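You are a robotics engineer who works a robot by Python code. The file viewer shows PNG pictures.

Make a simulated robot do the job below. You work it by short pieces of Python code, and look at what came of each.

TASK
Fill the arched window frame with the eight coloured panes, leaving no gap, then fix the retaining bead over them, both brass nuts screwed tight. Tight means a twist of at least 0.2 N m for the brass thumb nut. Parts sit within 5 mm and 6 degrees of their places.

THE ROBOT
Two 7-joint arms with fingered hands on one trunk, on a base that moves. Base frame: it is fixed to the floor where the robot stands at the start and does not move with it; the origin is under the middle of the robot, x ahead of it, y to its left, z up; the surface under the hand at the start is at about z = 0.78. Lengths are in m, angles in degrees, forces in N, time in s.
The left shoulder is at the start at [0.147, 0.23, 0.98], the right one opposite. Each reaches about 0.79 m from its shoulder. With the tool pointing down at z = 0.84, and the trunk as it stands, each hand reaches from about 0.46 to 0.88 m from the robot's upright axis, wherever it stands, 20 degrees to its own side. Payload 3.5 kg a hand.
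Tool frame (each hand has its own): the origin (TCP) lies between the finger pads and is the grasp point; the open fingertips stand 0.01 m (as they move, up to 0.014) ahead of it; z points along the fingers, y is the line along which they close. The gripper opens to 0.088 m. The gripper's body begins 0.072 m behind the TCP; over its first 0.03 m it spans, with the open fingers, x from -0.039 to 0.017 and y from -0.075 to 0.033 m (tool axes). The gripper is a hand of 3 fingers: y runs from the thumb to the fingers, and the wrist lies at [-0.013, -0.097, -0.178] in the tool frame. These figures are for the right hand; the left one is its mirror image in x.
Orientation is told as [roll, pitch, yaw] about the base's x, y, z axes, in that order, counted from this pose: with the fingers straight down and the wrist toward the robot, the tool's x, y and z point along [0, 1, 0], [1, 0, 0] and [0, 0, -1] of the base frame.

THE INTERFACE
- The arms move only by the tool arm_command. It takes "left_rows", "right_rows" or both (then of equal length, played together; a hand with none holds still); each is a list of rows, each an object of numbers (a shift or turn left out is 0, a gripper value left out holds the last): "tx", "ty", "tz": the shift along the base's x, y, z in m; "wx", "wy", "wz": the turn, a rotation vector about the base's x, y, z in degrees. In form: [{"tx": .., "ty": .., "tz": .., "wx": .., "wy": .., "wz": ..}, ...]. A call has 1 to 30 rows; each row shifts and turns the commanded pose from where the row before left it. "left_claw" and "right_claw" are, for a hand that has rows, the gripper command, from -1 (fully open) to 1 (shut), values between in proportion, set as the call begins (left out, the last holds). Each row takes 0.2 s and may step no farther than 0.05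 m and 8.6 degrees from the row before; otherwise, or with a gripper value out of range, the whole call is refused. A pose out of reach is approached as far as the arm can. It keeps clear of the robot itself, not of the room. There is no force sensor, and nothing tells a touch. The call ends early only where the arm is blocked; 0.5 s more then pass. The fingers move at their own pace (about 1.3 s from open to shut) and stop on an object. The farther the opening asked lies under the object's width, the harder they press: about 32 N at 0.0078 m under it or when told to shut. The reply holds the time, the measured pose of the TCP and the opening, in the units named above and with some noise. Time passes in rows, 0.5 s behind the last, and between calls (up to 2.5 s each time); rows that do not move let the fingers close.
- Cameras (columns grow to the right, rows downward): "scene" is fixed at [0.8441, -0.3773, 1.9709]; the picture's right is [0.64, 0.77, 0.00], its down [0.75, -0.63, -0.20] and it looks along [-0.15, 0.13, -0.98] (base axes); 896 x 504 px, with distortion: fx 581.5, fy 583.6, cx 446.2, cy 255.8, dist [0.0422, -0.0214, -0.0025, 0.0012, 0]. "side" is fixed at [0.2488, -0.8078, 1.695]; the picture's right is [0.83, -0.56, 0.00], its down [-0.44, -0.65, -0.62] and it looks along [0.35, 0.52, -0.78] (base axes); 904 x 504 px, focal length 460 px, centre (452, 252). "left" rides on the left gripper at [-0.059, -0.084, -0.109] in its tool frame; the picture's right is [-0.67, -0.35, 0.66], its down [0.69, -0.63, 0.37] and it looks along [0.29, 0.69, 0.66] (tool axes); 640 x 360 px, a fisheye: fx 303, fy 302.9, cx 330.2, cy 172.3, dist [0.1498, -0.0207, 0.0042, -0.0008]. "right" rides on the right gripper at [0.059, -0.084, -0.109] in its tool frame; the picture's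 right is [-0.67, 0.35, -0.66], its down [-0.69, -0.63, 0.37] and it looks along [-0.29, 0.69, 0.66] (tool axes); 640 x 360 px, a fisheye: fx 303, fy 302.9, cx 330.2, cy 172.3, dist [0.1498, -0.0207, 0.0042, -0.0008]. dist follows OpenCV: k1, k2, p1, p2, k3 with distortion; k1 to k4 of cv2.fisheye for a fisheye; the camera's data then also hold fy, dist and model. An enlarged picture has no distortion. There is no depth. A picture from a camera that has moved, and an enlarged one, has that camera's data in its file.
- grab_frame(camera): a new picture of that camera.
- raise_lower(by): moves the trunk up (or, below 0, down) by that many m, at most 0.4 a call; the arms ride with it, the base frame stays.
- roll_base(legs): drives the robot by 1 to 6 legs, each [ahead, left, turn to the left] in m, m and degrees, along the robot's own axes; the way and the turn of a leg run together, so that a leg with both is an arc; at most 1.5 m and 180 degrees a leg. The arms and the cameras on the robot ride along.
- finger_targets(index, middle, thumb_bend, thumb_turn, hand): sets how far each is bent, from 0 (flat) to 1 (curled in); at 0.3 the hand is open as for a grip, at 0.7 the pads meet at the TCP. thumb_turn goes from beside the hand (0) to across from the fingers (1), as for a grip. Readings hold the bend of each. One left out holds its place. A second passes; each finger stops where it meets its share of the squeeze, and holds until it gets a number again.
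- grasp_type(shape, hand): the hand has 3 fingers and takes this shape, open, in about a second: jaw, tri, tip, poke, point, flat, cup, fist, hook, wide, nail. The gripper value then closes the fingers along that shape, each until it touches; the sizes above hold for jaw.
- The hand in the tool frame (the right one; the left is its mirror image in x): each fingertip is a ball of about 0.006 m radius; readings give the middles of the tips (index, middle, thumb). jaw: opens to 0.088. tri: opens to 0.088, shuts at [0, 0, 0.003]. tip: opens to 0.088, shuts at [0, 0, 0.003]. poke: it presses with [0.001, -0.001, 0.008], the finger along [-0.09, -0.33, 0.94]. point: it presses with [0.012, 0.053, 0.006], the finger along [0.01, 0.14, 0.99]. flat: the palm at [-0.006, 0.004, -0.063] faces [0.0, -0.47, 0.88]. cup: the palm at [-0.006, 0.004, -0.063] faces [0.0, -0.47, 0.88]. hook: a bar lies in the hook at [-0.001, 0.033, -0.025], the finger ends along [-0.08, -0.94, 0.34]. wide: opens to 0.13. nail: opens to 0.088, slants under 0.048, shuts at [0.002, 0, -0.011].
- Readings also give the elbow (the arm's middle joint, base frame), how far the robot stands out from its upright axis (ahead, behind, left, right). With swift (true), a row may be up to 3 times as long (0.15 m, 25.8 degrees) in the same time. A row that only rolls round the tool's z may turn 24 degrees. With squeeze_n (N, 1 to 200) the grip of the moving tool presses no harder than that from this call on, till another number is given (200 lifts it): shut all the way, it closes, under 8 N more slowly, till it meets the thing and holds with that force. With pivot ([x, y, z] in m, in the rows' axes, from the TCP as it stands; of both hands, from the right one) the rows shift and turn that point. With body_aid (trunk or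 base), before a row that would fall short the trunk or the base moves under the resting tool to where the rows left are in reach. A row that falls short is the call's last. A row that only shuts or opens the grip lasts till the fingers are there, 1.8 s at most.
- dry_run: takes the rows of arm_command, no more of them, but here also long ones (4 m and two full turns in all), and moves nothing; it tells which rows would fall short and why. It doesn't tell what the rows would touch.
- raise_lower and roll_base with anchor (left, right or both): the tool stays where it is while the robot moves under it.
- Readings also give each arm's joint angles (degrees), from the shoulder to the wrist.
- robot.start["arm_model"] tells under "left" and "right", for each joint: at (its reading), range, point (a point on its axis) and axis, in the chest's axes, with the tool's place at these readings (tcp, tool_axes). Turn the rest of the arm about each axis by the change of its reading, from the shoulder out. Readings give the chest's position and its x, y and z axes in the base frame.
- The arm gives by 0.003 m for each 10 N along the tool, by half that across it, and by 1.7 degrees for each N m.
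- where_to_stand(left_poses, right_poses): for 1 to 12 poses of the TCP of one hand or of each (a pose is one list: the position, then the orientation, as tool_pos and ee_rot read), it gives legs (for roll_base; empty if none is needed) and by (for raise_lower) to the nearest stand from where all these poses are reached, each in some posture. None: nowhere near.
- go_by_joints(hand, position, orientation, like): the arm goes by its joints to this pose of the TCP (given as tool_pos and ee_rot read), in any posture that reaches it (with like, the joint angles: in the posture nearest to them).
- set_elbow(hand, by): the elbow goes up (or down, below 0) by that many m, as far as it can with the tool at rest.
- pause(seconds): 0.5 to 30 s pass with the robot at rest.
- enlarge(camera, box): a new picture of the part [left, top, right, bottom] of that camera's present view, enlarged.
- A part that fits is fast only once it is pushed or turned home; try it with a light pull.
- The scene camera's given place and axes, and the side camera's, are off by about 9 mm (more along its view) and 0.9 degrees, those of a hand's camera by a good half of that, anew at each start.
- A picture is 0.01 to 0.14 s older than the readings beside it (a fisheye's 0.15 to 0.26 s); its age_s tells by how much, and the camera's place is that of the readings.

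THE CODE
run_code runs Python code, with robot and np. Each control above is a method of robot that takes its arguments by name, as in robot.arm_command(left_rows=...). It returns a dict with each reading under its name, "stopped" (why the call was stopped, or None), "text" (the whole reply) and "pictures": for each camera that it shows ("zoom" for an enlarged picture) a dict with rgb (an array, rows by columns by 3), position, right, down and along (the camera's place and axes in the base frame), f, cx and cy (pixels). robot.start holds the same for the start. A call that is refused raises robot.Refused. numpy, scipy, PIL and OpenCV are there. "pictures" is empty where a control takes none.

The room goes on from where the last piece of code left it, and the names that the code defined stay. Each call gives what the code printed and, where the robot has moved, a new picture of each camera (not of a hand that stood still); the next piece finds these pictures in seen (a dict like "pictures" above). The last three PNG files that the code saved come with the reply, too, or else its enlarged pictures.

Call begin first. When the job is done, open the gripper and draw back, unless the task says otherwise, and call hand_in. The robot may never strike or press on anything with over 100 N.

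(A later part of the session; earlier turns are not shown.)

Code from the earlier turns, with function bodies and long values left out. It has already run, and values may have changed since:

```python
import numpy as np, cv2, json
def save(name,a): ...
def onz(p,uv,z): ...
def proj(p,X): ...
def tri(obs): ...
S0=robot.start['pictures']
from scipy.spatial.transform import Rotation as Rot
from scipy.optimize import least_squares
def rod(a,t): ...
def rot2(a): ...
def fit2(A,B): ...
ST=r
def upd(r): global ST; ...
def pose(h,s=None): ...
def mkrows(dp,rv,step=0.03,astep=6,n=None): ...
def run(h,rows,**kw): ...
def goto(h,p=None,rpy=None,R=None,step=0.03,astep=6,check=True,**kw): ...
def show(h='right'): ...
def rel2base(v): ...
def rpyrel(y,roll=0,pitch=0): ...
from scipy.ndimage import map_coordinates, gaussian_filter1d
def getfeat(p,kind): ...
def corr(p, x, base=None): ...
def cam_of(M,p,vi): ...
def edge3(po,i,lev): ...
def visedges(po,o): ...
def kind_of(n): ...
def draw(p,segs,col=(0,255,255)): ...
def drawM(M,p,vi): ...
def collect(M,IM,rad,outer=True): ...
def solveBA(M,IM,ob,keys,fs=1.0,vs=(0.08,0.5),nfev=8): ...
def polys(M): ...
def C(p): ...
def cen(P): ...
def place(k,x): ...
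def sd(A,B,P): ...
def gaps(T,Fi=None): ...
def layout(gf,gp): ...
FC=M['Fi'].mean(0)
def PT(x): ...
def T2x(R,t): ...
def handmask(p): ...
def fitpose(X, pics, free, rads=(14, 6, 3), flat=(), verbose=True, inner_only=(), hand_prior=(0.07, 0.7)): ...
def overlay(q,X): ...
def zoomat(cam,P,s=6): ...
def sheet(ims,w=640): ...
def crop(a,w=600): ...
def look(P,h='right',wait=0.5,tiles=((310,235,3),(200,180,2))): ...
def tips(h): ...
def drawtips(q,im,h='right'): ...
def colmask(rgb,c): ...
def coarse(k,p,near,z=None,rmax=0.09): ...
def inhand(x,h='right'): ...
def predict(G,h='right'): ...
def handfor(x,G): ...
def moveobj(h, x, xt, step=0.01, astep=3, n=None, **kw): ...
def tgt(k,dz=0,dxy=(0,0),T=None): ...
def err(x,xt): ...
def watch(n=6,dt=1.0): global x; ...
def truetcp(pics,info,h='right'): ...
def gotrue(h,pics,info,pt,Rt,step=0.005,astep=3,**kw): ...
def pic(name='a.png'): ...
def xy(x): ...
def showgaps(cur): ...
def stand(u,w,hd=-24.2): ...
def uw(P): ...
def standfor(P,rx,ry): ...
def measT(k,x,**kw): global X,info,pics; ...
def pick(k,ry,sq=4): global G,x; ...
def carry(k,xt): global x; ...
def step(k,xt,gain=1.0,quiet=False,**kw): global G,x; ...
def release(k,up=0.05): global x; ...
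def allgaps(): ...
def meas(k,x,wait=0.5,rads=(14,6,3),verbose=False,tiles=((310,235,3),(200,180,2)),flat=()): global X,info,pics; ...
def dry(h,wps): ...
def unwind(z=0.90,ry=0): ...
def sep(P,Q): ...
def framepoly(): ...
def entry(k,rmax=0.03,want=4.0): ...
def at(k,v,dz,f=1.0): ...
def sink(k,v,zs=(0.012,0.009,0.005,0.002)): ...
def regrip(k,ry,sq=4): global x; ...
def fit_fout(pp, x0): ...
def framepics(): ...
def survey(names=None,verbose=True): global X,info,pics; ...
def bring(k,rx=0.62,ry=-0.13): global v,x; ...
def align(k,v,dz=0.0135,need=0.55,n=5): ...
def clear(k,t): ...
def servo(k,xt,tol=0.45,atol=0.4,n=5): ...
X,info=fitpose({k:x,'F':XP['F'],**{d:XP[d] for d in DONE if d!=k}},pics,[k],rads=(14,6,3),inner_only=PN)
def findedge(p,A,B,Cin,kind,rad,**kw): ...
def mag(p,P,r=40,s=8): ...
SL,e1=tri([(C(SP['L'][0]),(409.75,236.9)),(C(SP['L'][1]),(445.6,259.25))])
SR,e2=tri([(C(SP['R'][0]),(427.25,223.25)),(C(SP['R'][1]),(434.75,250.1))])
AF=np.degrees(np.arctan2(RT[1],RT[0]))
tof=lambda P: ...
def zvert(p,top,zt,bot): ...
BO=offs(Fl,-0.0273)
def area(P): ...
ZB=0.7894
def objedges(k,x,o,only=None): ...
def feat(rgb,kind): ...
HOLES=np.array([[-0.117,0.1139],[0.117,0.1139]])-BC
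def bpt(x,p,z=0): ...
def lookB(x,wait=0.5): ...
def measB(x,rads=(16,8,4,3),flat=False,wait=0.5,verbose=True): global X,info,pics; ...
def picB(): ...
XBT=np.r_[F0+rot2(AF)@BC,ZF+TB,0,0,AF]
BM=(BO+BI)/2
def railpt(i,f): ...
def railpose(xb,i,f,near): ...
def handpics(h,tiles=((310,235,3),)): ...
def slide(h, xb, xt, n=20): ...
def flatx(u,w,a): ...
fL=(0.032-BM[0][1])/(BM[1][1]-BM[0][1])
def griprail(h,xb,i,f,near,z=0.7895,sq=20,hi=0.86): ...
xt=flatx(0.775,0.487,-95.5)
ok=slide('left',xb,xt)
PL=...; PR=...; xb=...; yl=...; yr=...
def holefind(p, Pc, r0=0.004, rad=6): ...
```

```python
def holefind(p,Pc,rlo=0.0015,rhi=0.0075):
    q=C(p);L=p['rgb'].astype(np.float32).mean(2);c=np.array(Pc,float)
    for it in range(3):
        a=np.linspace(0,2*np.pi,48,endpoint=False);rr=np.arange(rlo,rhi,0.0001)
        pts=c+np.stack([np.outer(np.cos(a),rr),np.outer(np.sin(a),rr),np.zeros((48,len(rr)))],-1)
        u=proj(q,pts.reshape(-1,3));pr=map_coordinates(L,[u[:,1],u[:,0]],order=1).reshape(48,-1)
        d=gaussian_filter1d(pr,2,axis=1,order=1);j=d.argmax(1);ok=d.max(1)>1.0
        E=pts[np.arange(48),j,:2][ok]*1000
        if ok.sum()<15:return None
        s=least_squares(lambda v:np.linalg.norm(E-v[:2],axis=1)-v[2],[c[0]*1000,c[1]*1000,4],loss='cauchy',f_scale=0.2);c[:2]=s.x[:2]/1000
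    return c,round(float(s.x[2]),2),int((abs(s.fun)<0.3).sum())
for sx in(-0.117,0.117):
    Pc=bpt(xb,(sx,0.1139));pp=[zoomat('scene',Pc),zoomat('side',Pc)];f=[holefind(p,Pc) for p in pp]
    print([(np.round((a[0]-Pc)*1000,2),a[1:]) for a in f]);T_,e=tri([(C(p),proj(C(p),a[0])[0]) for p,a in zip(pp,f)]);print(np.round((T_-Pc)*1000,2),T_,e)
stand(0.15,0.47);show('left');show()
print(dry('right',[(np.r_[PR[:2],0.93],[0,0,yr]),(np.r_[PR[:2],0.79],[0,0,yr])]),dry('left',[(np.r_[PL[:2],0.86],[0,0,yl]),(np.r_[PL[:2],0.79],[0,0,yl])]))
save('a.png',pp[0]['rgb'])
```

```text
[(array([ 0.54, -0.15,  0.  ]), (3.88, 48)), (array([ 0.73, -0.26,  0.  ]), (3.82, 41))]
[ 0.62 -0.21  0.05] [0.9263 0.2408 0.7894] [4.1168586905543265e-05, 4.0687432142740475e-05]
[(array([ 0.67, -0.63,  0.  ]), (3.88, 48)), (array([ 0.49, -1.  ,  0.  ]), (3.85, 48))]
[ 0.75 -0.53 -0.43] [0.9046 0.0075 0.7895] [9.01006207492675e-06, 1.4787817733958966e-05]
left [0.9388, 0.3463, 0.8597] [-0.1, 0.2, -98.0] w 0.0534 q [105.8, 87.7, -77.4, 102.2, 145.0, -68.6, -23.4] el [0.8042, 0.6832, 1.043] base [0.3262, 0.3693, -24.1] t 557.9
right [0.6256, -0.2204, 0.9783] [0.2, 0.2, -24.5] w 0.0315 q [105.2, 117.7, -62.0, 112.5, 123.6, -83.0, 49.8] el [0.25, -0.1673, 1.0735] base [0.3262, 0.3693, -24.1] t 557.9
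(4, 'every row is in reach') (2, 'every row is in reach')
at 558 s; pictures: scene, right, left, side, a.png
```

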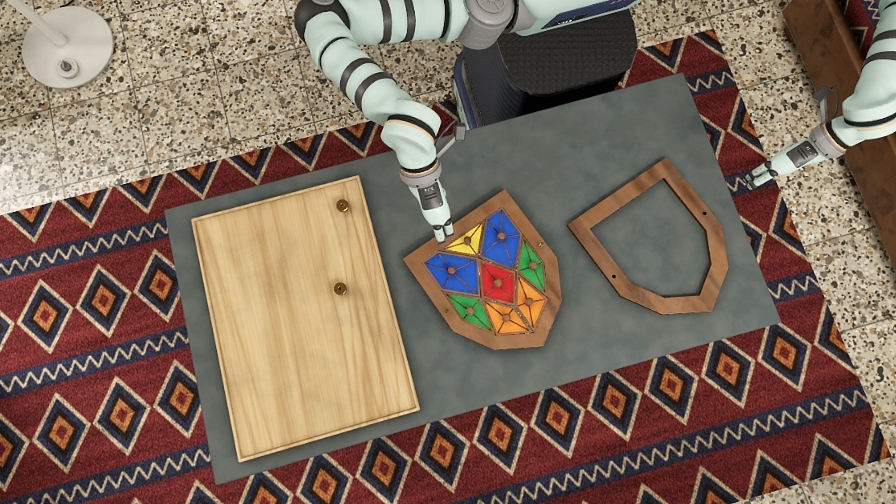

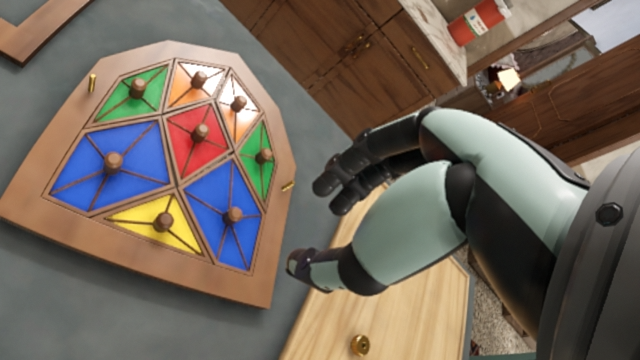

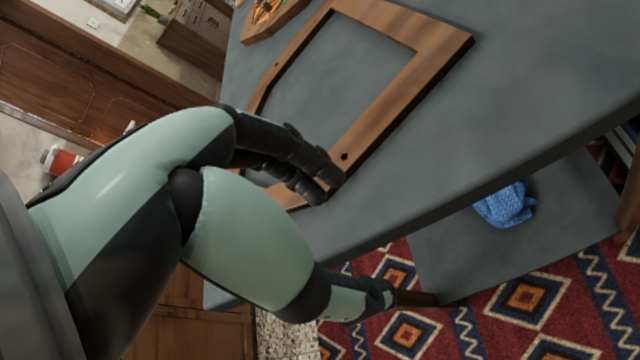

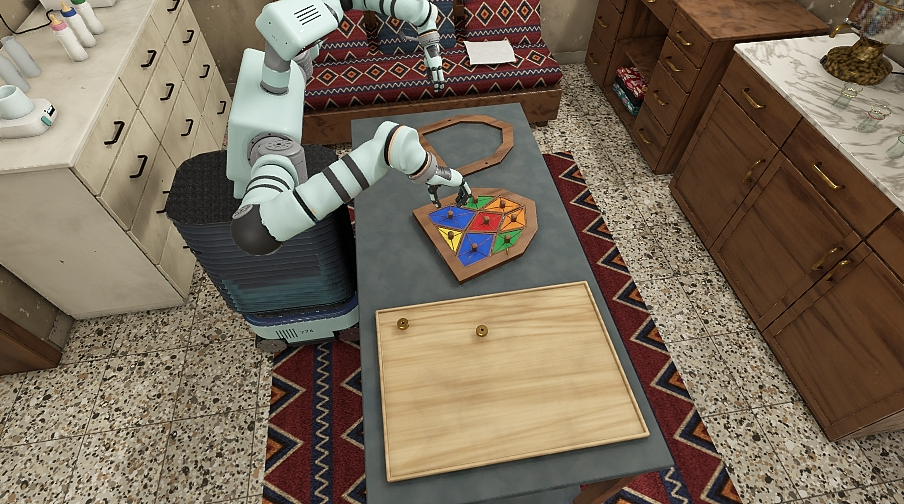

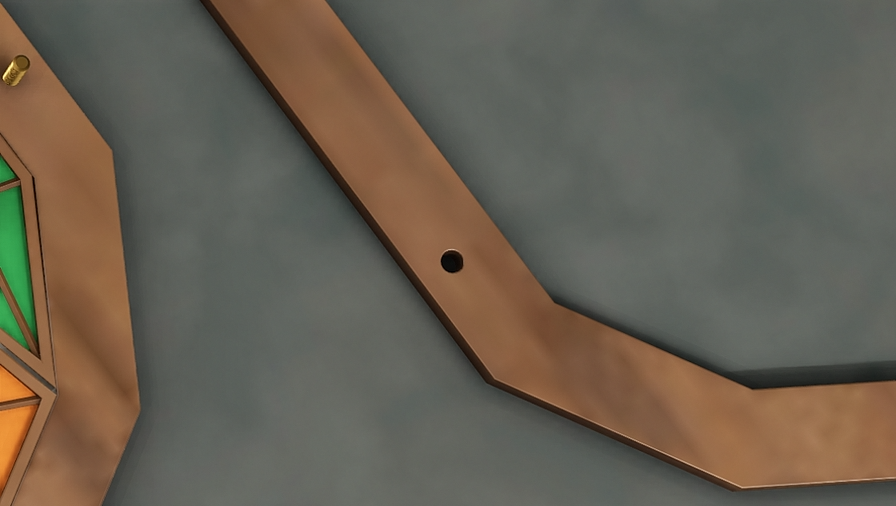

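```python
goto('right',np.r_[PR[:2],0.93],[0,0,yr],right_claw=-0.2)
ok1=griprail('right',xb,4,0.5,-63)
xb=measB(xb,flat=True)
ok2=ok1 and griprail('left',xb,0,fL,-95)
xb=measB(xb)
def run2(rl,rr,**kw):
    F=lambda rows:[{a:float(b) for a,b in r.items()} for r in rows]
    r=upd(robot.arm_command(left_rows=F(rl),right_rows=F(rr),**kw))
    if r['stopped'] or 'short' in r['text']: print(r['text'].split('time:')[0])
    return r
def move2(xa,xt,step=0.004,astep=1.0,n=None):
    Ra,ta_=PT(xa);Rb,tb=PT(xt);D=Rb@Ra.T;rv=Rot.from_matrix(D).as_rotvec(degrees=True)
    dps=[tb+D@(pose(h)[0]-ta_)-pose(h)[0] for h in('left','right')]
    n=n or int(max(1,np.ceil(max(np.linalg.norm(dps,axis=1).max()/step,np.linalg.norm(rv)/astep))))
    return run2(mkrows(dps[0],rv,n=n),mkrows(dps[1],rv,n=n))
def corners(x): return np.round([bpt(x,p)[2] for p in BO],4)
if ok2:
    xt=xb+[0,0,0.012,0,0,0];move2(xb,xt,0.003);xb=measB(xt);print(err(xb,xt),corners(xb));print(ST['left_fingertips'],ST['right_fingertips'])
picB()
```

```text
right [0.9753, 0.0265, 0.7905] [0.2, -0.1, -64.5] w 0.0268 q [113.9, 24.9, -80.8, 54.3, 93.2, -108.0, 130.1] el [0.6546, -0.0026, 0.981] base [0.3262, 0.3693, -24.1] t 569.4
[[0.0078, 0.0197, 0.0029], [-0.0082, 0.0188, 0.0031], [-0.0002, -0.0208, 0.0015]]
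fit BD [901.68 127.49 789.61] [ -0.14  -0.1  -95.26] sig [0.04 0.03 0.01 0.01 0.01 0.03] {'scene': (36, 41), 'side': (13, 14)}
left [0.8429, 0.247, 0.7902] [0.1, 0.0, -95.3] w 0.024 q [105.8, 75.1, -80.7, 119.4, 111.2, -50.6, 8.4] el [0.8374, 0.6257, 1.0117] base [0.3262, 0.3693, -24.1] t 577.8
[[-0.0066, 0.0195, 0.0038], [0.0081, 0.0186, 0.0028], [0.0003, -0.0209, 0.0018]]
fit BD [901.99 128.59 789.67] [ -0.26  -0.14 -95.41] sig [0.04 0.06 0.11 0.03 0.05 0.03] {'scene': (35, 40), 'side': (12, 14)}
fit BD [901.67 127.5  800.85] [  0.47  -1.19 -95.08] sig [0.05 0.07 0.11 0.03 0.05 0.03] {'scene': (33, 36), 'side': (14, 14)}
[-0.32 -1.09 -0.81  0.73 -1.05  0.33] [0.7996 0.8032 0.8042 0.8044 0.8026 0.8006 0.797 ]
[[-0.0066, 0.0195, 0.0038], [0.0081, 0.0186, 0.0028], [0.0003, -0.0209, 0.0018]] [[0.0075, 0.0182, 0.0027], [-0.0069, 0.0196, 0.0027], [0.0001, -0.0213, 0.0024]]
at 581 s; pictures: scene, right, left, side, a.png
```

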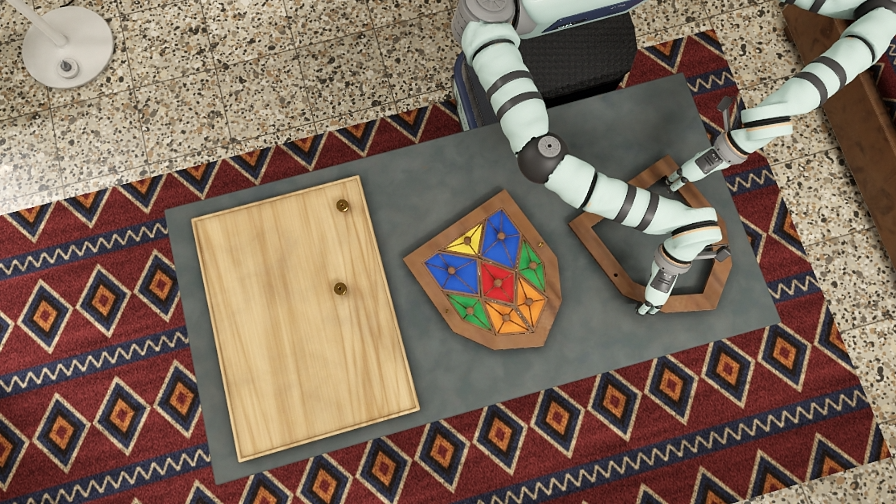

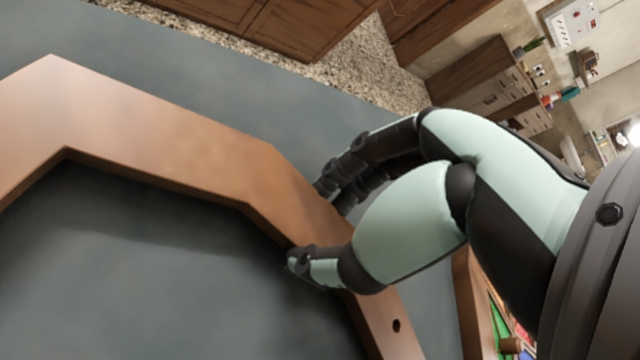

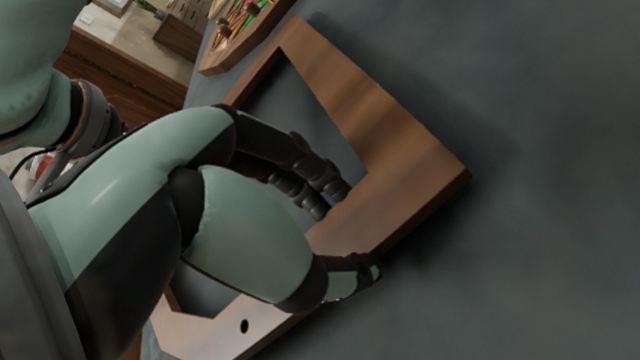

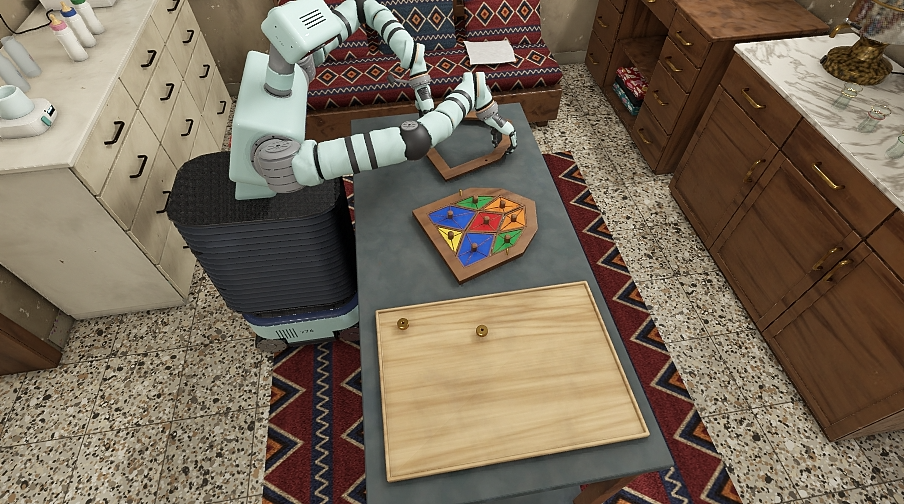

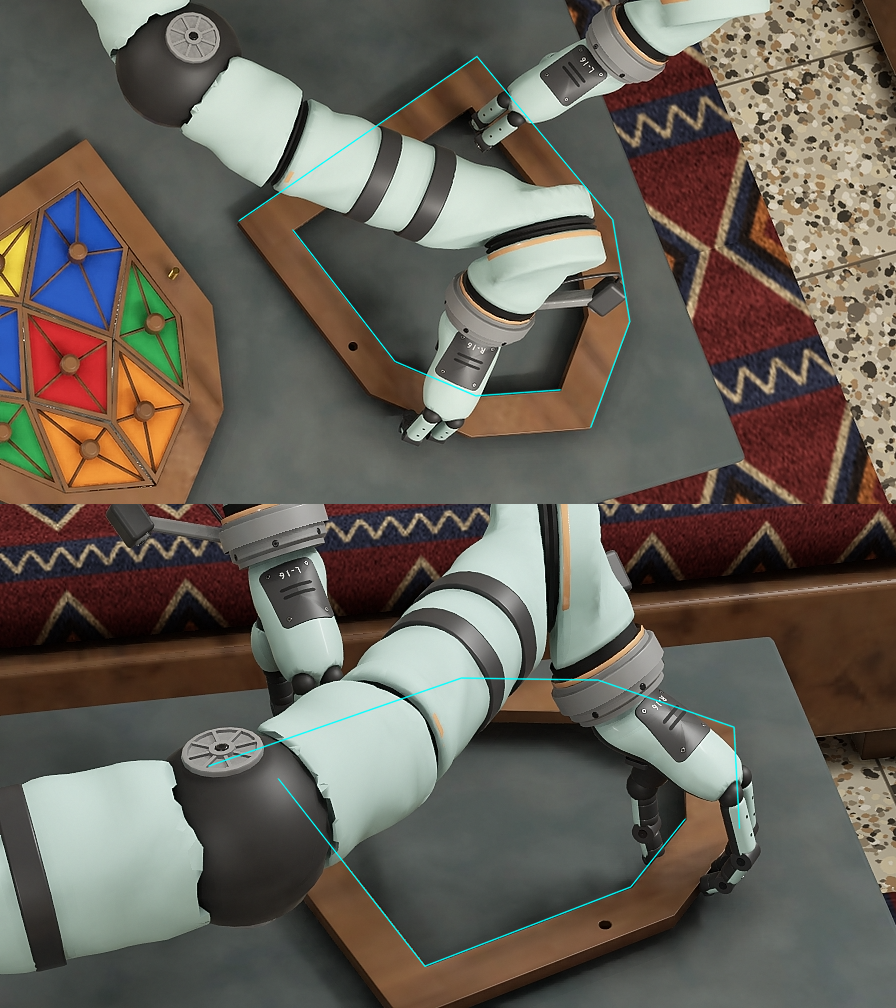

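```python
xt=xb.copy();xt[2]=0.85;xt[3:5]=0;move2(xb,xt,0.006);xb=measB(xt,rads=(25,16,8,4,3));print(err(xb,xt),corners(xb));print(ST['left_fingertips'],ST['right_fingertips'])
if corners(xb).min()>0.84:
    pl0,pr0=pose('left')[0],pose('right')[0]
    d=XBT[:2]-xb[:2];b=np.array(ST['robot x, y, heading']);print(uw(b[:2]+d));dl=rot2(-b[2])@d
    upd(robot.roll_base(legs=[[float(dl[0]),float(dl[1]),0]]));upd(robot.pause(seconds=1))
    t_,tr_,_=fit2(np.array([pl0[:2],pr0[:2]]),np.array([pose('left')[0][:2],pose('right')[0][:2]]))
    x0=xb.copy();x0[:2]=rot2(t_)@xb[:2]+tr_;x0[5]+=t_
    xb=measB(x0,rads=(16,8,4,3));print(err(xb,XBT),corners(xb));show('left');show()
picB()
```

```text
fit BD [902.6  127.49 848.35] [  0.48   0.03 -95.38] sig [0.04 0.07 0.12 0.03 0.05 0.03] {'scene': (40, 40), 'side': (10, 10)}
[ 0.93 -0.01 -1.65  0.48  0.03 -0.3 ] [0.8496 0.8494 0.8489 0.8481 0.8475 0.8472 0.8474]
[[-0.0066, 0.0195, 0.0038], [0.0081, 0.0207, 0.0041], [-0.0004, -0.0203, 0.0016]] [[0.0075, 0.0182, 0.0027], [-0.0076, 0.0181, 0.003], [0.0, -0.022, 0.0029]]
[0.1252 0.1211]
fit BD [ 736.71 -181.69  854.64] [  0.34   0.2  -95.71] sig [0.04 0.04 0.09 0.04 0.05 0.03] {'scene': (35, 36), 'side': (19, 19)}
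[-3.64  1.29 48.04  0.34  0.2  -1.06] [0.8559 0.8551 0.8546 0.8539 0.8537 0.8537 0.8545]
left [0.6793, -0.0624, 0.8569] [-1.1, -0.6, -95.3] w 0.0238 q [111.8, 76.7, -76.6, 116.7, 124.4, -58.7, 8.2] el [0.6722, 0.3227, 1.0371] base [0.1638, 0.0632, -24.6] t 587.7
right [0.8098, -0.2834, 0.8548] [-1.2, 0.0, -64.8] w 0.0225 q [119.8, 24.6, -77.7, 49.8, 98.9, -115.3, 126.8] el [0.4936, -0.3013, 1.0128] base [0.1638, 0.0632, -24.6] t 587.7
at 588 s; pictures: scene, right, left, side, a.png
```

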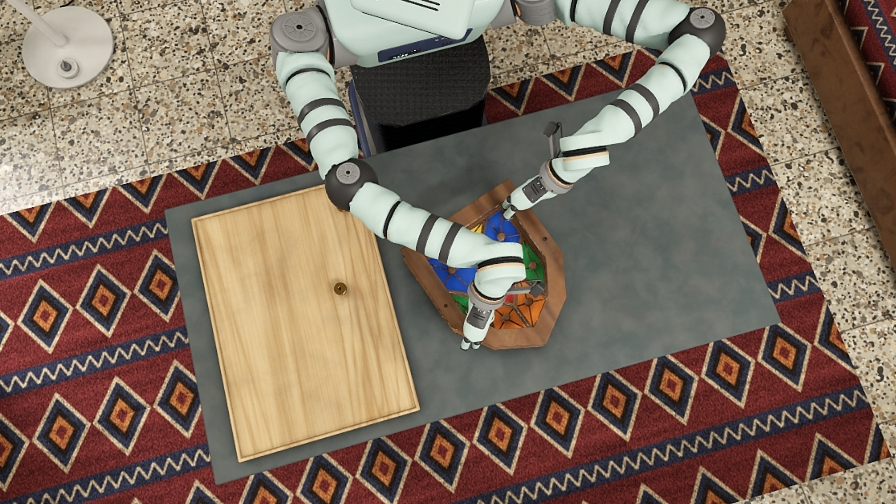

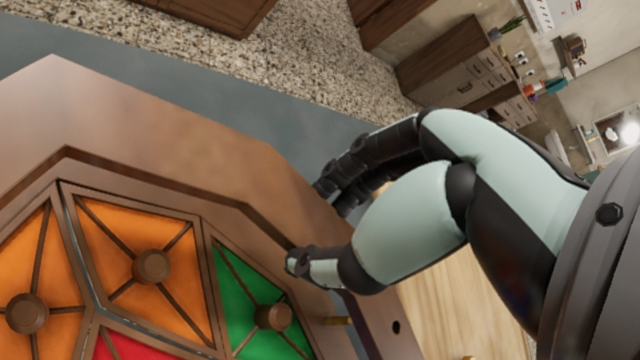

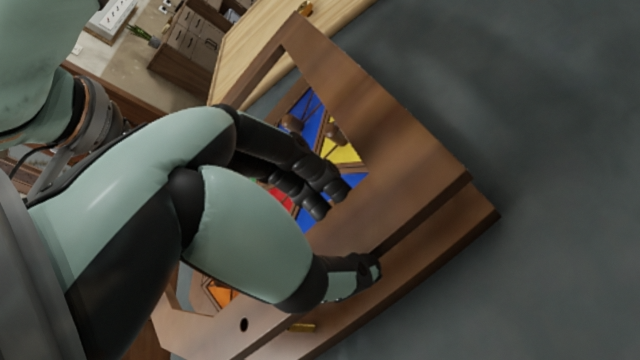

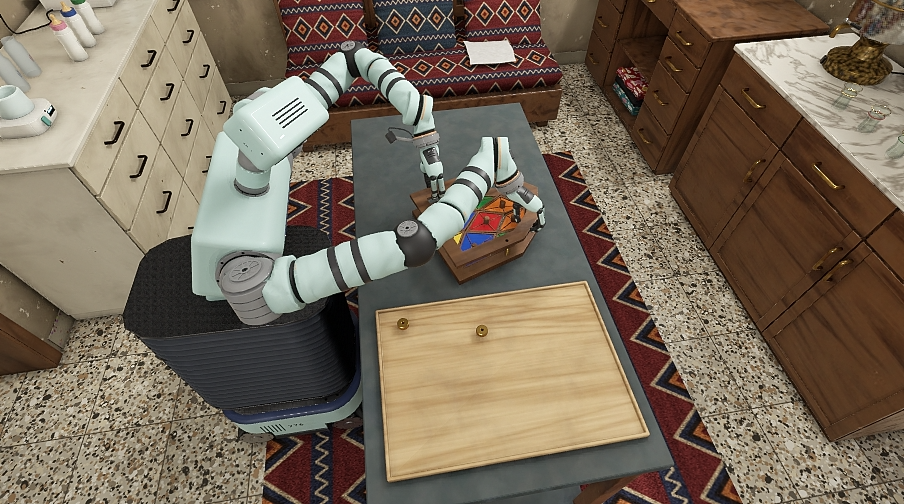

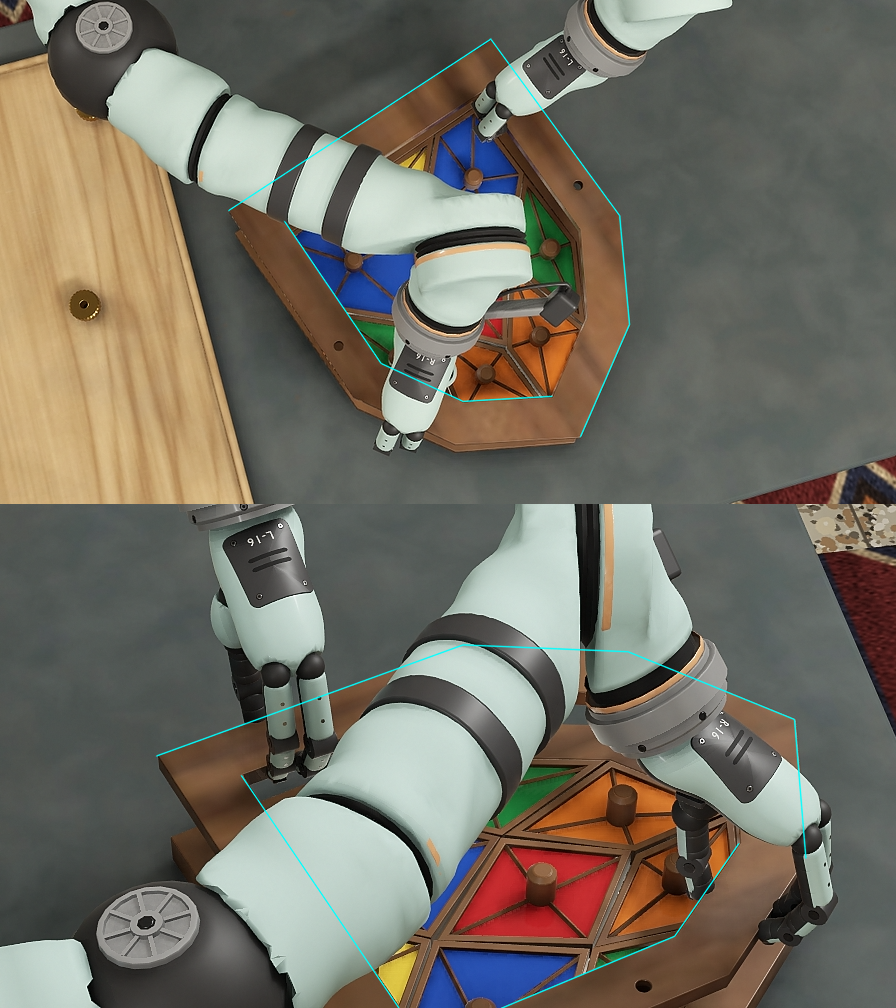

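```python
STUD=np.array([SL,SR]);XBT[:2]=STUD[:,:2].mean(0)-rot2(AF)@HOLES.mean(0);XBT[5]=np.degrees(np.arctan2(*(SR-SL)[1::-1]))
def measH(x0,rads=(14,8,4,3)):
    global HP
    x=measB(x0,rads=rads,verbose=False);R,t=PT(x);Hs=[];HP=[]
    for h_,b in zip(HOLES,STUD):
        Pc=R@np.r_[h_,0]+t;p=zoomat('scene',Pc);HP.append(p);f=holefind(p,Pc+[0.0003,-0.0002,0],0.0025,0.0058)
        if f is None or f[2]<18 or abs(f[1]-3.9)>0.4: print('  hole not found',f);Hs.append(Pc)
        else: Hs.append(f[0])
        print('  hole-stud',np.round((Hs[-1]-b)*1000,2),'vs edges',np.round((Hs[-1]-Pc)[:2]*1000,2),f and f[1:])
    Hs=np.array(Hs);a=np.degrees(np.arctan2(*(Hs[1]-Hs[0])[1::-1]));x2=x.copy();x2[5]=a;x2[:2]=Hs[:,:2].mean(0)-rot2(a)@HOLES.mean(0)
    print('tilt',np.round(x[3:5],2),'n',info['n']['BD']);return x2,Hs-STUD
def goB(z,gain=1.0,**kw):
    global xb,HE
    xt=XBT.copy();xt[2]=z;xg=xb+gain*(xt-xb);xg[2]=z;move2(xb,xg,**kw);xb,HE=measH(xg)
def picH():
    ims=[]
    for p in HP: ims.append(cv2.resize(p['rgb'][253-60:253+60,448-60:448+60],None,fx=4,fy=4,interpolation=cv2.INTER_CUBIC))
    ims.append(zoomat('side',SR,6)['rgb'][12:492,200:700])
    save('a.png',np.hstack(ims))
xb,HE=measH(xb)
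goB(0.840,step=0.003,astep=0.4)
goB(0.835,step=0.002,astep=0.3)
picH();print(ST['left_fingertips'],ST['right_fingertips'])
```

```text
hole-stud [-0.54  0.7  34.28] vs edges [ 0.76 -0.06] (4.03, 44)
  hole-stud [-5.54  0.88 33.24] vs edges [ 0.38 -0.18] (3.98, 48)
tilt [0.35 0.15] n {'scene': (34, 36), 'side': (19, 19)}
  hole-stud [ 1.16  0.31 15.83] vs edges [0.35 0.02] (3.91, 48)
  hole-stud [ 1.56 -0.05 16.36] vs edges [-0.1  -0.17] (3.86, 44)
tilt [-0.03  0.28] n {'scene': (36, 37), 'side': (14, 14)}
  hole-stud [ 0.7  -0.42 13.65] vs edges [ 0.39 -0.01] (3.91, 48)
  hole-stud [ 0.17 -0.75 14.44] vs edges [-0.11 -0.24] (3.88, 47)
tilt [-0.11  0.06] n {'scene': (34, 36), 'side': (15, 15)}
[[-0.0073, 0.0194, 0.0024], [0.0065, 0.0192, 0.0045], [-0.0004, -0.021, 0.0017]] [[0.0074, 0.018, 0.0045], [-0.0081, 0.0186, 0.0031], [-0.0003, -0.0206, 0.0018]]
at 592 s; pictures: scene, right, left, side, a.png
```

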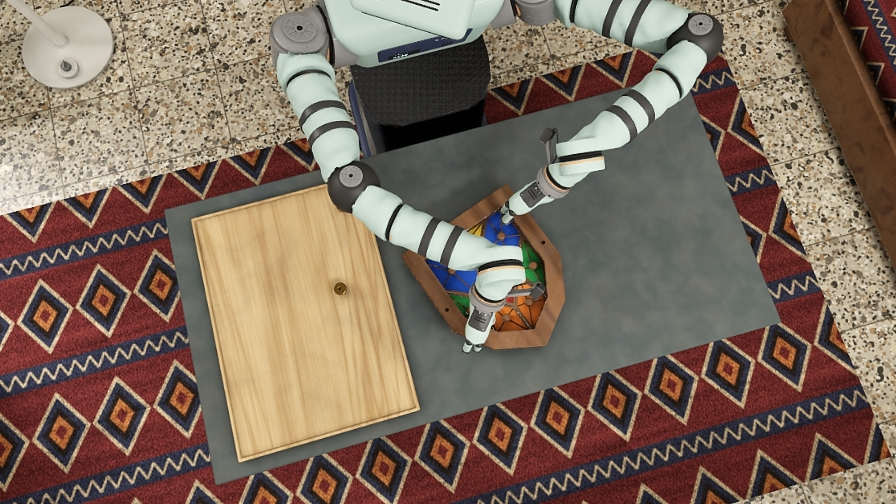

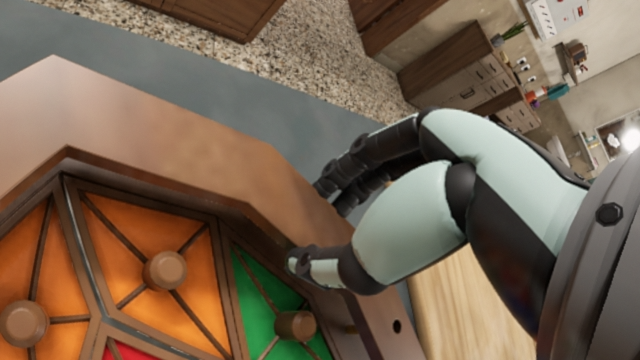

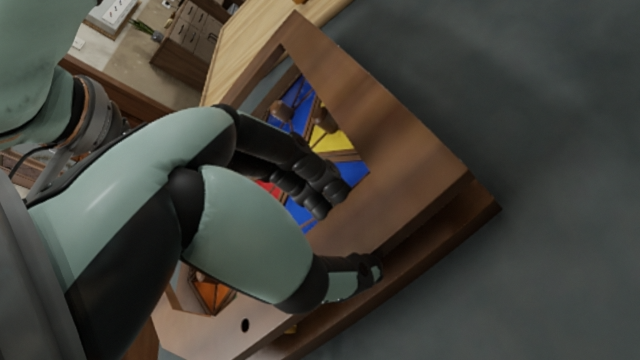

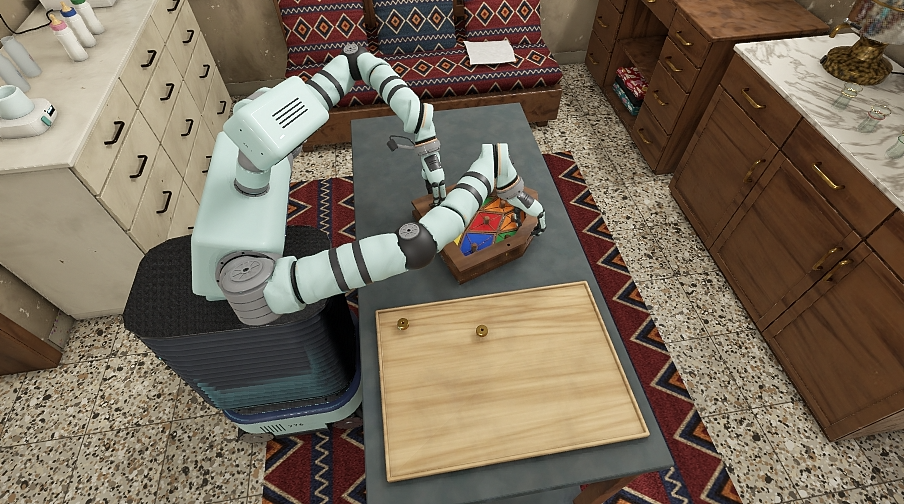

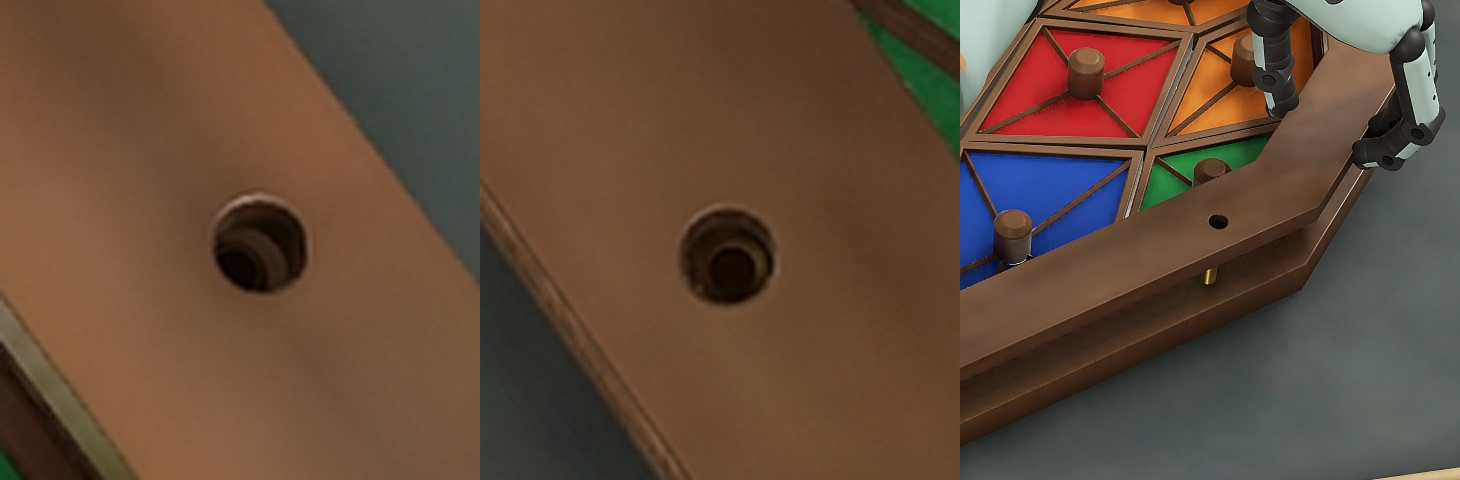

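```python
goB(0.8325,0.8,step=0.0015,astep=0.3)
for i in range(3):
    if np.linalg.norm(HE[:,:2],axis=1).max()<0.0008:break
    goB(0.8325,0.7,step=0.0015,astep=0.3)
goB(0.8295,0.6,step=0.0012,astep=0.3)
goB(0.826,0.6,step=0.0012,astep=0.3)
picH();print(ST['left_fingertips'],ST['right_fingertips']);show('left');show()
```

```text
hole-stud [-0.02  0.5  11.6 ] vs edges [0.41 0.01] (3.9, 48)
  hole-stud [-0.94  0.26 12.46] vs edges [-0.01 -0.17] (3.87, 45)
tilt [-0.14 -0.1 ] n {'scene': (34, 36), 'side': (17, 17)}
  hole-stud [-0.46  0.08 11.37] vs edges [0.32 0.  ] (3.9, 48)
  hole-stud [-0.4  -0.27 11.62] vs edges [ 0.39 -0.24] (3.88, 45)
tilt [ 0.02 -0.04] n {'scene': (32, 36), 'side': (16, 17)}
  hole-stud [-0.14  0.7   8.79] vs edges [ 0.27 -0.03] (3.9, 48)
  hole-stud [0.58 0.25 8.85] vs edges [ 0.49 -0.33] (3.85, 44)
tilt [ 0.06 -0.04] n {'scene': (33, 37), 'side': (15, 17)}
  hole-stud [-0.07  0.44  4.46] vs edges [ 0.32 -0.08] (3.89, 48)
  hole-stud [0.05 0.03 4.79] vs edges [ 0.65 -0.4 ] (3.86, 47)
tilt [-0.04 -0.46] n {'scene': (31, 37), 'side': (16, 18)}
[[-0.0073, 0.0194, 0.0024], [0.0065, 0.0192, 0.0045], [-0.0004, -0.021, 0.0017]] [[0.0074, 0.018, 0.0045], [-0.0074, 0.0179, 0.0026], [-0.0001, -0.0219, 0.0037]]
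left [0.6793, -0.0637, 0.8274] [-0.9, -0.8, -93.9] w 0.0236 q [108.5, 75.7, -77.9, 118.0, 117.0, -54.4, 10.3] el [0.6792, 0.3181, 1.0239] base [0.1638, 0.0632, -24.6] t 597.8
right [0.8153, -0.284, 0.8278] [-0.9, -0.6, -63.4] w 0.0231 q [117.3, 23.8, -78.2, 49.9, 94.7, -111.1, 125.1] el [0.4937, -0.3019, 0.9984] base [0.1638, 0.0632, -24.6] t 597.8
at 598 s; pictures: scene, right, left, side, a.png
```

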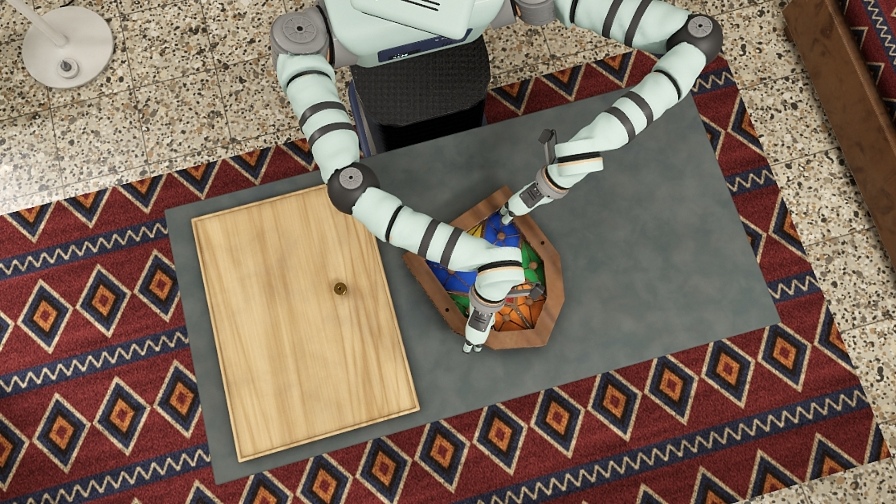

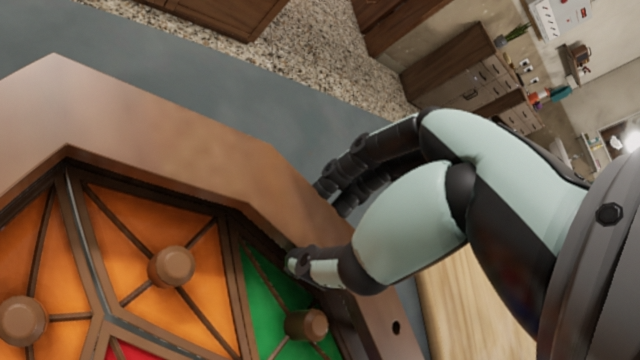

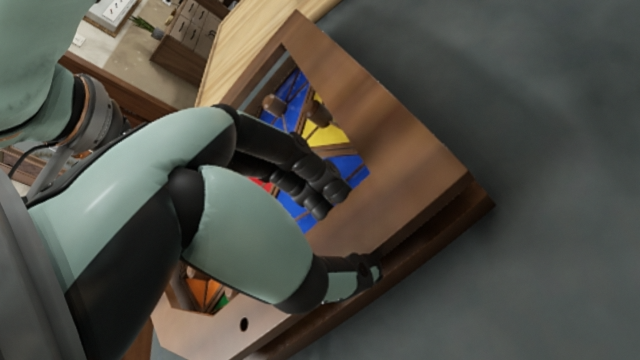

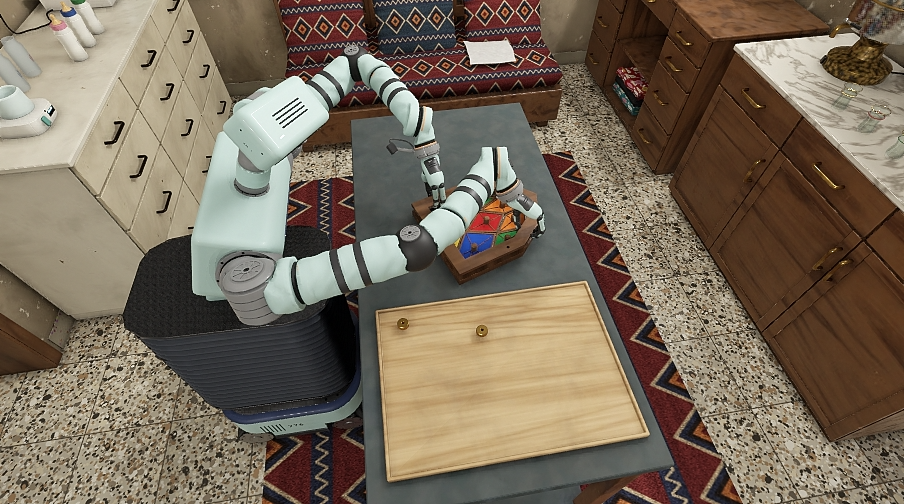

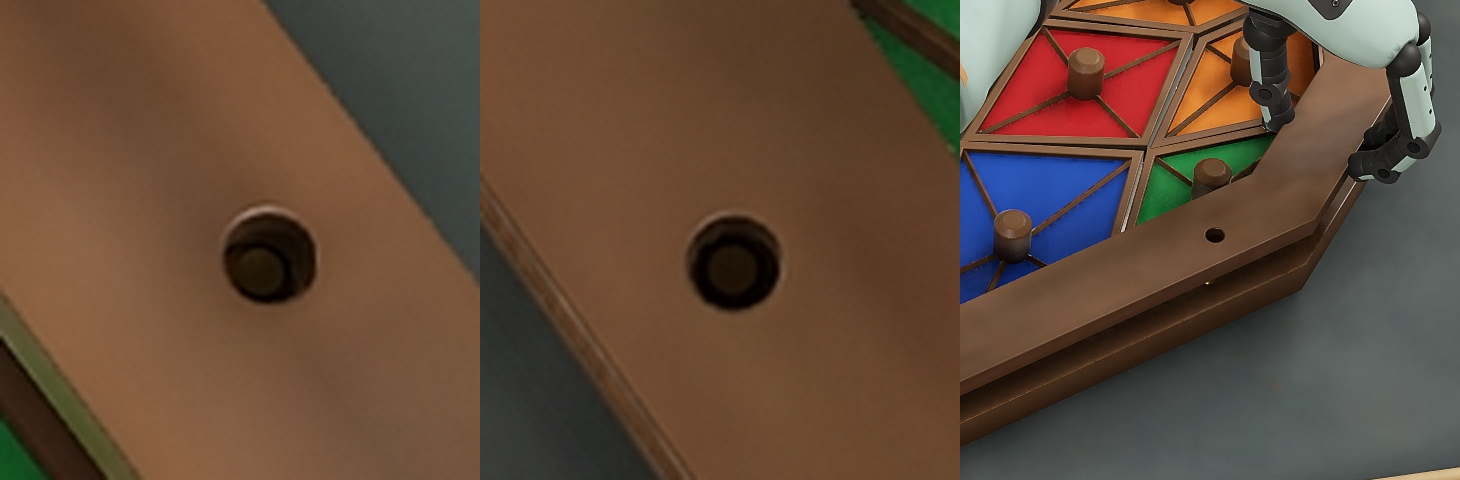

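```python
def goB2(z,gain=0.5):
    global xb
    xt=XBT.copy();xt[2]=z;xg=xb+gain*(xt-xb);xg[2]=z;move2(xb,xg,step=0.0015,astep=0.3)
    xb=measB(xg,rads=(10,6,4,3),verbose=False);xb[:2]+=[0.0004,-0.0002];print(err(xb,xt),info['n']['BD'])
for z in(0.821,0.816,0.811,0.8075):goB2(z)
print(corners(xb),ST['left_fingertips'],ST['right_fingertips']);show('left');show();picB()
```

```text
[ 0.02  0.04  0.89  0.15 -0.02 -0.09] {'scene': (29, 36), 'side': (16, 18)}
[-0.28 -0.6  -0.9   0.22 -0.29 -0.02] {'scene': (31, 37), 'side': (13, 15)}
[-0.2  -0.3  -0.   -0.09  0.16  0.11] {'scene': (29, 37), 'side': (13, 16)}
[-0.03  1.17  0.06  0.26 -0.08 -0.09] {'scene': (29, 36), 'side': (15, 17)}
[0.808  0.8082 0.8081 0.8078 0.8073 0.807  0.8068] [[-0.0086, 0.0184, 0.004], [0.0065, 0.0192, 0.0045], [0.0, -0.0211, 0.0022]] [[0.0078, 0.0185, 0.0026], [-0.0061, 0.0184, 0.0029], [-0.0003, -0.0218, 0.0031]]
left [0.6807, -0.0636, 0.8102] [-1.2, -1.2, -93.9] w 0.0232 q [106.0, 75.4, -78.2, 118.2, 114.6, -52.3, 9.4] el [0.6775, 0.3214, 1.0115] base [0.1638, 0.0632, -24.6] t 604.3
right [0.8152, -0.2827, 0.8084] [-1.0, 0.0, -63.5] w 0.0232 q [115.6, 23.1, -78.5, 49.5, 93.3, -109.4, 125.1] el [0.4955, -0.304, 0.9856] base [0.1638, 0.0632, -24.6] t 604.3
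at 604 s; pictures: scene, right, left, side, a.png
```

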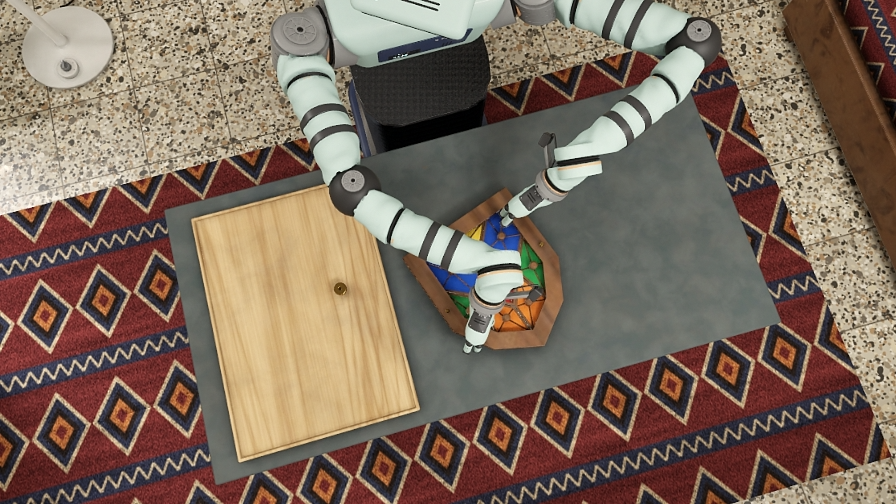

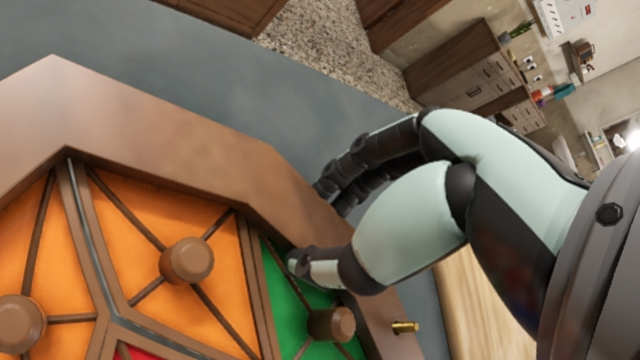

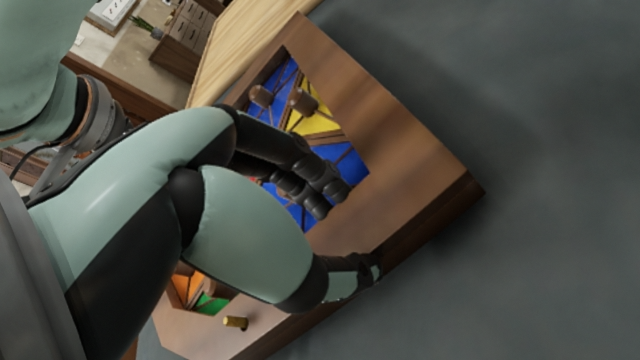

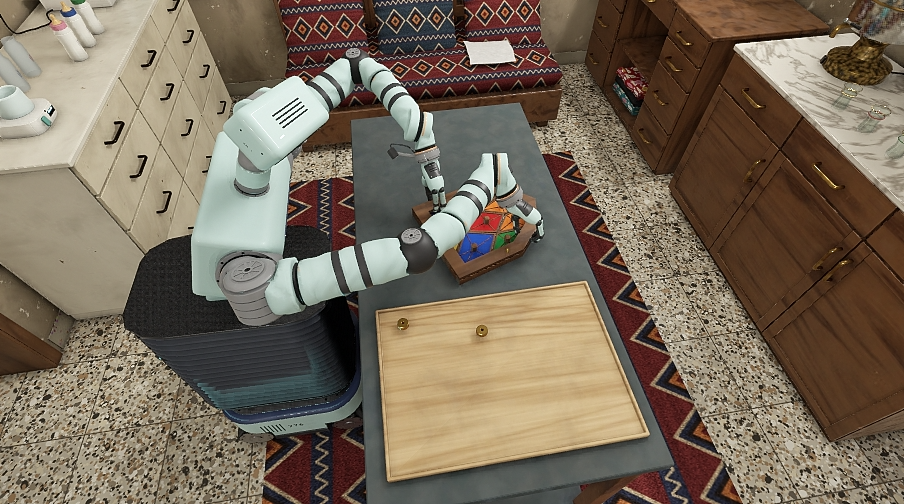

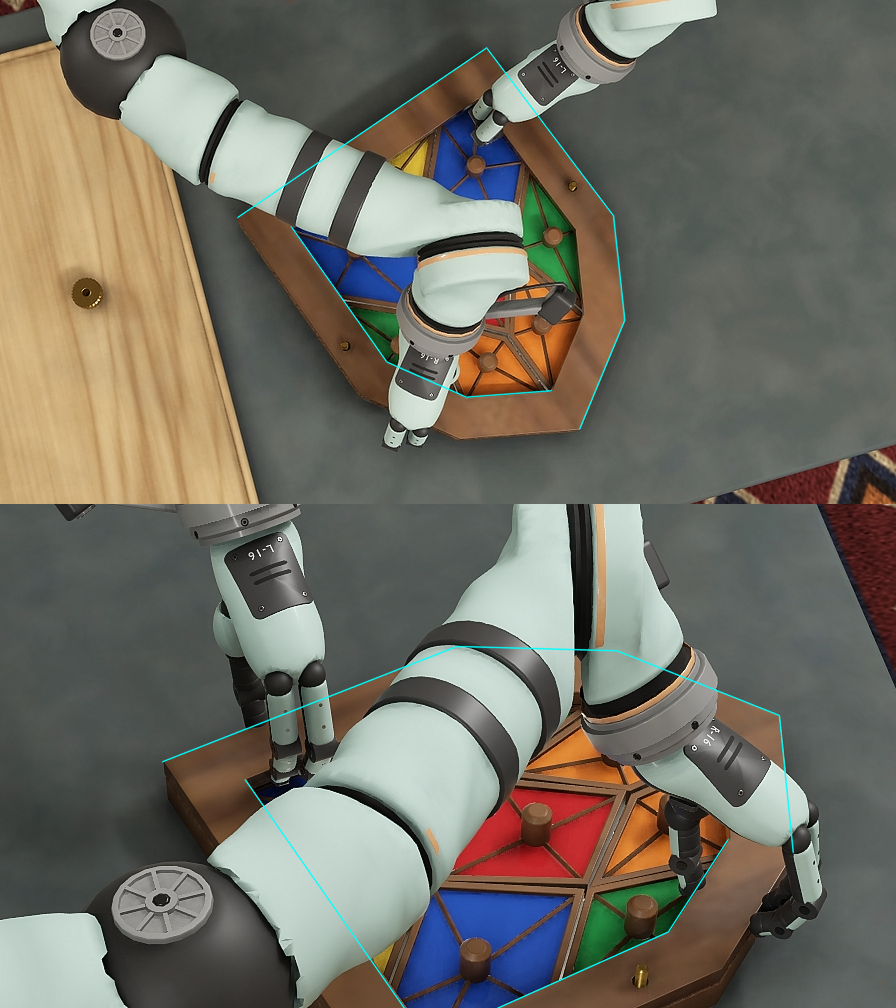

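```python
d=[0,-0.0006,-0.001];run2(mkrows(d,[0,0,0],n=1),mkrows(d,[0,0,0],n=1))
run2([dict(tx=0)]*3,[dict(tx=0)]*3,left_claw=-0.05,right_claw=-0.05);print(ST['left_fingertips'],ST['right_fingertips'])
run2(mkrows([0,0,0.09],[0,0,0],n=12),mkrows([0,0,0.09],[0,0,0],n=12))
goto('left',rel2base([0.45,0.38,1.02]),rpyrel(-10),step=0.03);show('left')
goto('right',rel2base([0.55,-0.2,0.95]),rpyrel(0));goto('right',rel2base([0.45,-0.45,0.98]),rpyrel(0));show()
xb=measB(XBT,rads=(10,6,4,3));print(err(xb,XBT),corners(xb))
NP={}
for nm,P in(('n1',onz(C(dict(S0['scene'],cam='scene')),(342,205),0.8)[0]),('n2',[0.5693,-0.438,0.8027])): NP[nm]=[zoomat('scene',P),zoomat('side',P)];print(nm,P)
save('a.png',zoomat('side',np.r_[FC,0.8],5)['rgb']);save('b.png',zoomat('scene',np.r_[FC,0.8],3)['rgb'])
```

```text
[[-0.0082, 0.0287, 0.0036], [0.0071, 0.0284, 0.0043], [0.0006, -0.0311, 0.0035]] [[0.0075, 0.0289, 0.0028], [-0.0073, 0.0288, 0.0027], [-0.0006, -0.0294, 0.0016]]
left [0.7267, 0.2195, 1.0239] [-0.3, 0.4, -34.9] w 0.0458 q [129.6, 121.2, -69.0, 118.6, 139.7, -100.3, 52.0] el [0.5067, 0.4794, 1.051] base [0.1638, 0.0632, -24.6] t 613.5
right [0.3866, -0.5308, 0.985] [-0.2, -0.3, -24.1] w 0.0466 q [102.5, 132.3, -59.4, 115.8, 133.3, -80.8, 38.1] el [0.0316, -0.4305, 1.0753] base [0.1638, 0.0632, -24.6] t 619.0
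fit BD [ 739.64 -182.89  807.45] [  0.27  -0.   -94.31] sig [0.03 0.03 0.08 0.03 0.04 0.02] {'scene': (39, 48), 'side': (22, 27)}
[-0.68 -0.    0.85  0.27 -0.    0.3 ] [0.8081 0.808  0.8078 0.8074 0.807  0.8068 0.8069]
n1 [ 0.4328 -0.3278  0.8   ]
n2 [0.5693, -0.438, 0.8027]
at 620 s; pictures: scene, right, left, side, a.png, b.png
```

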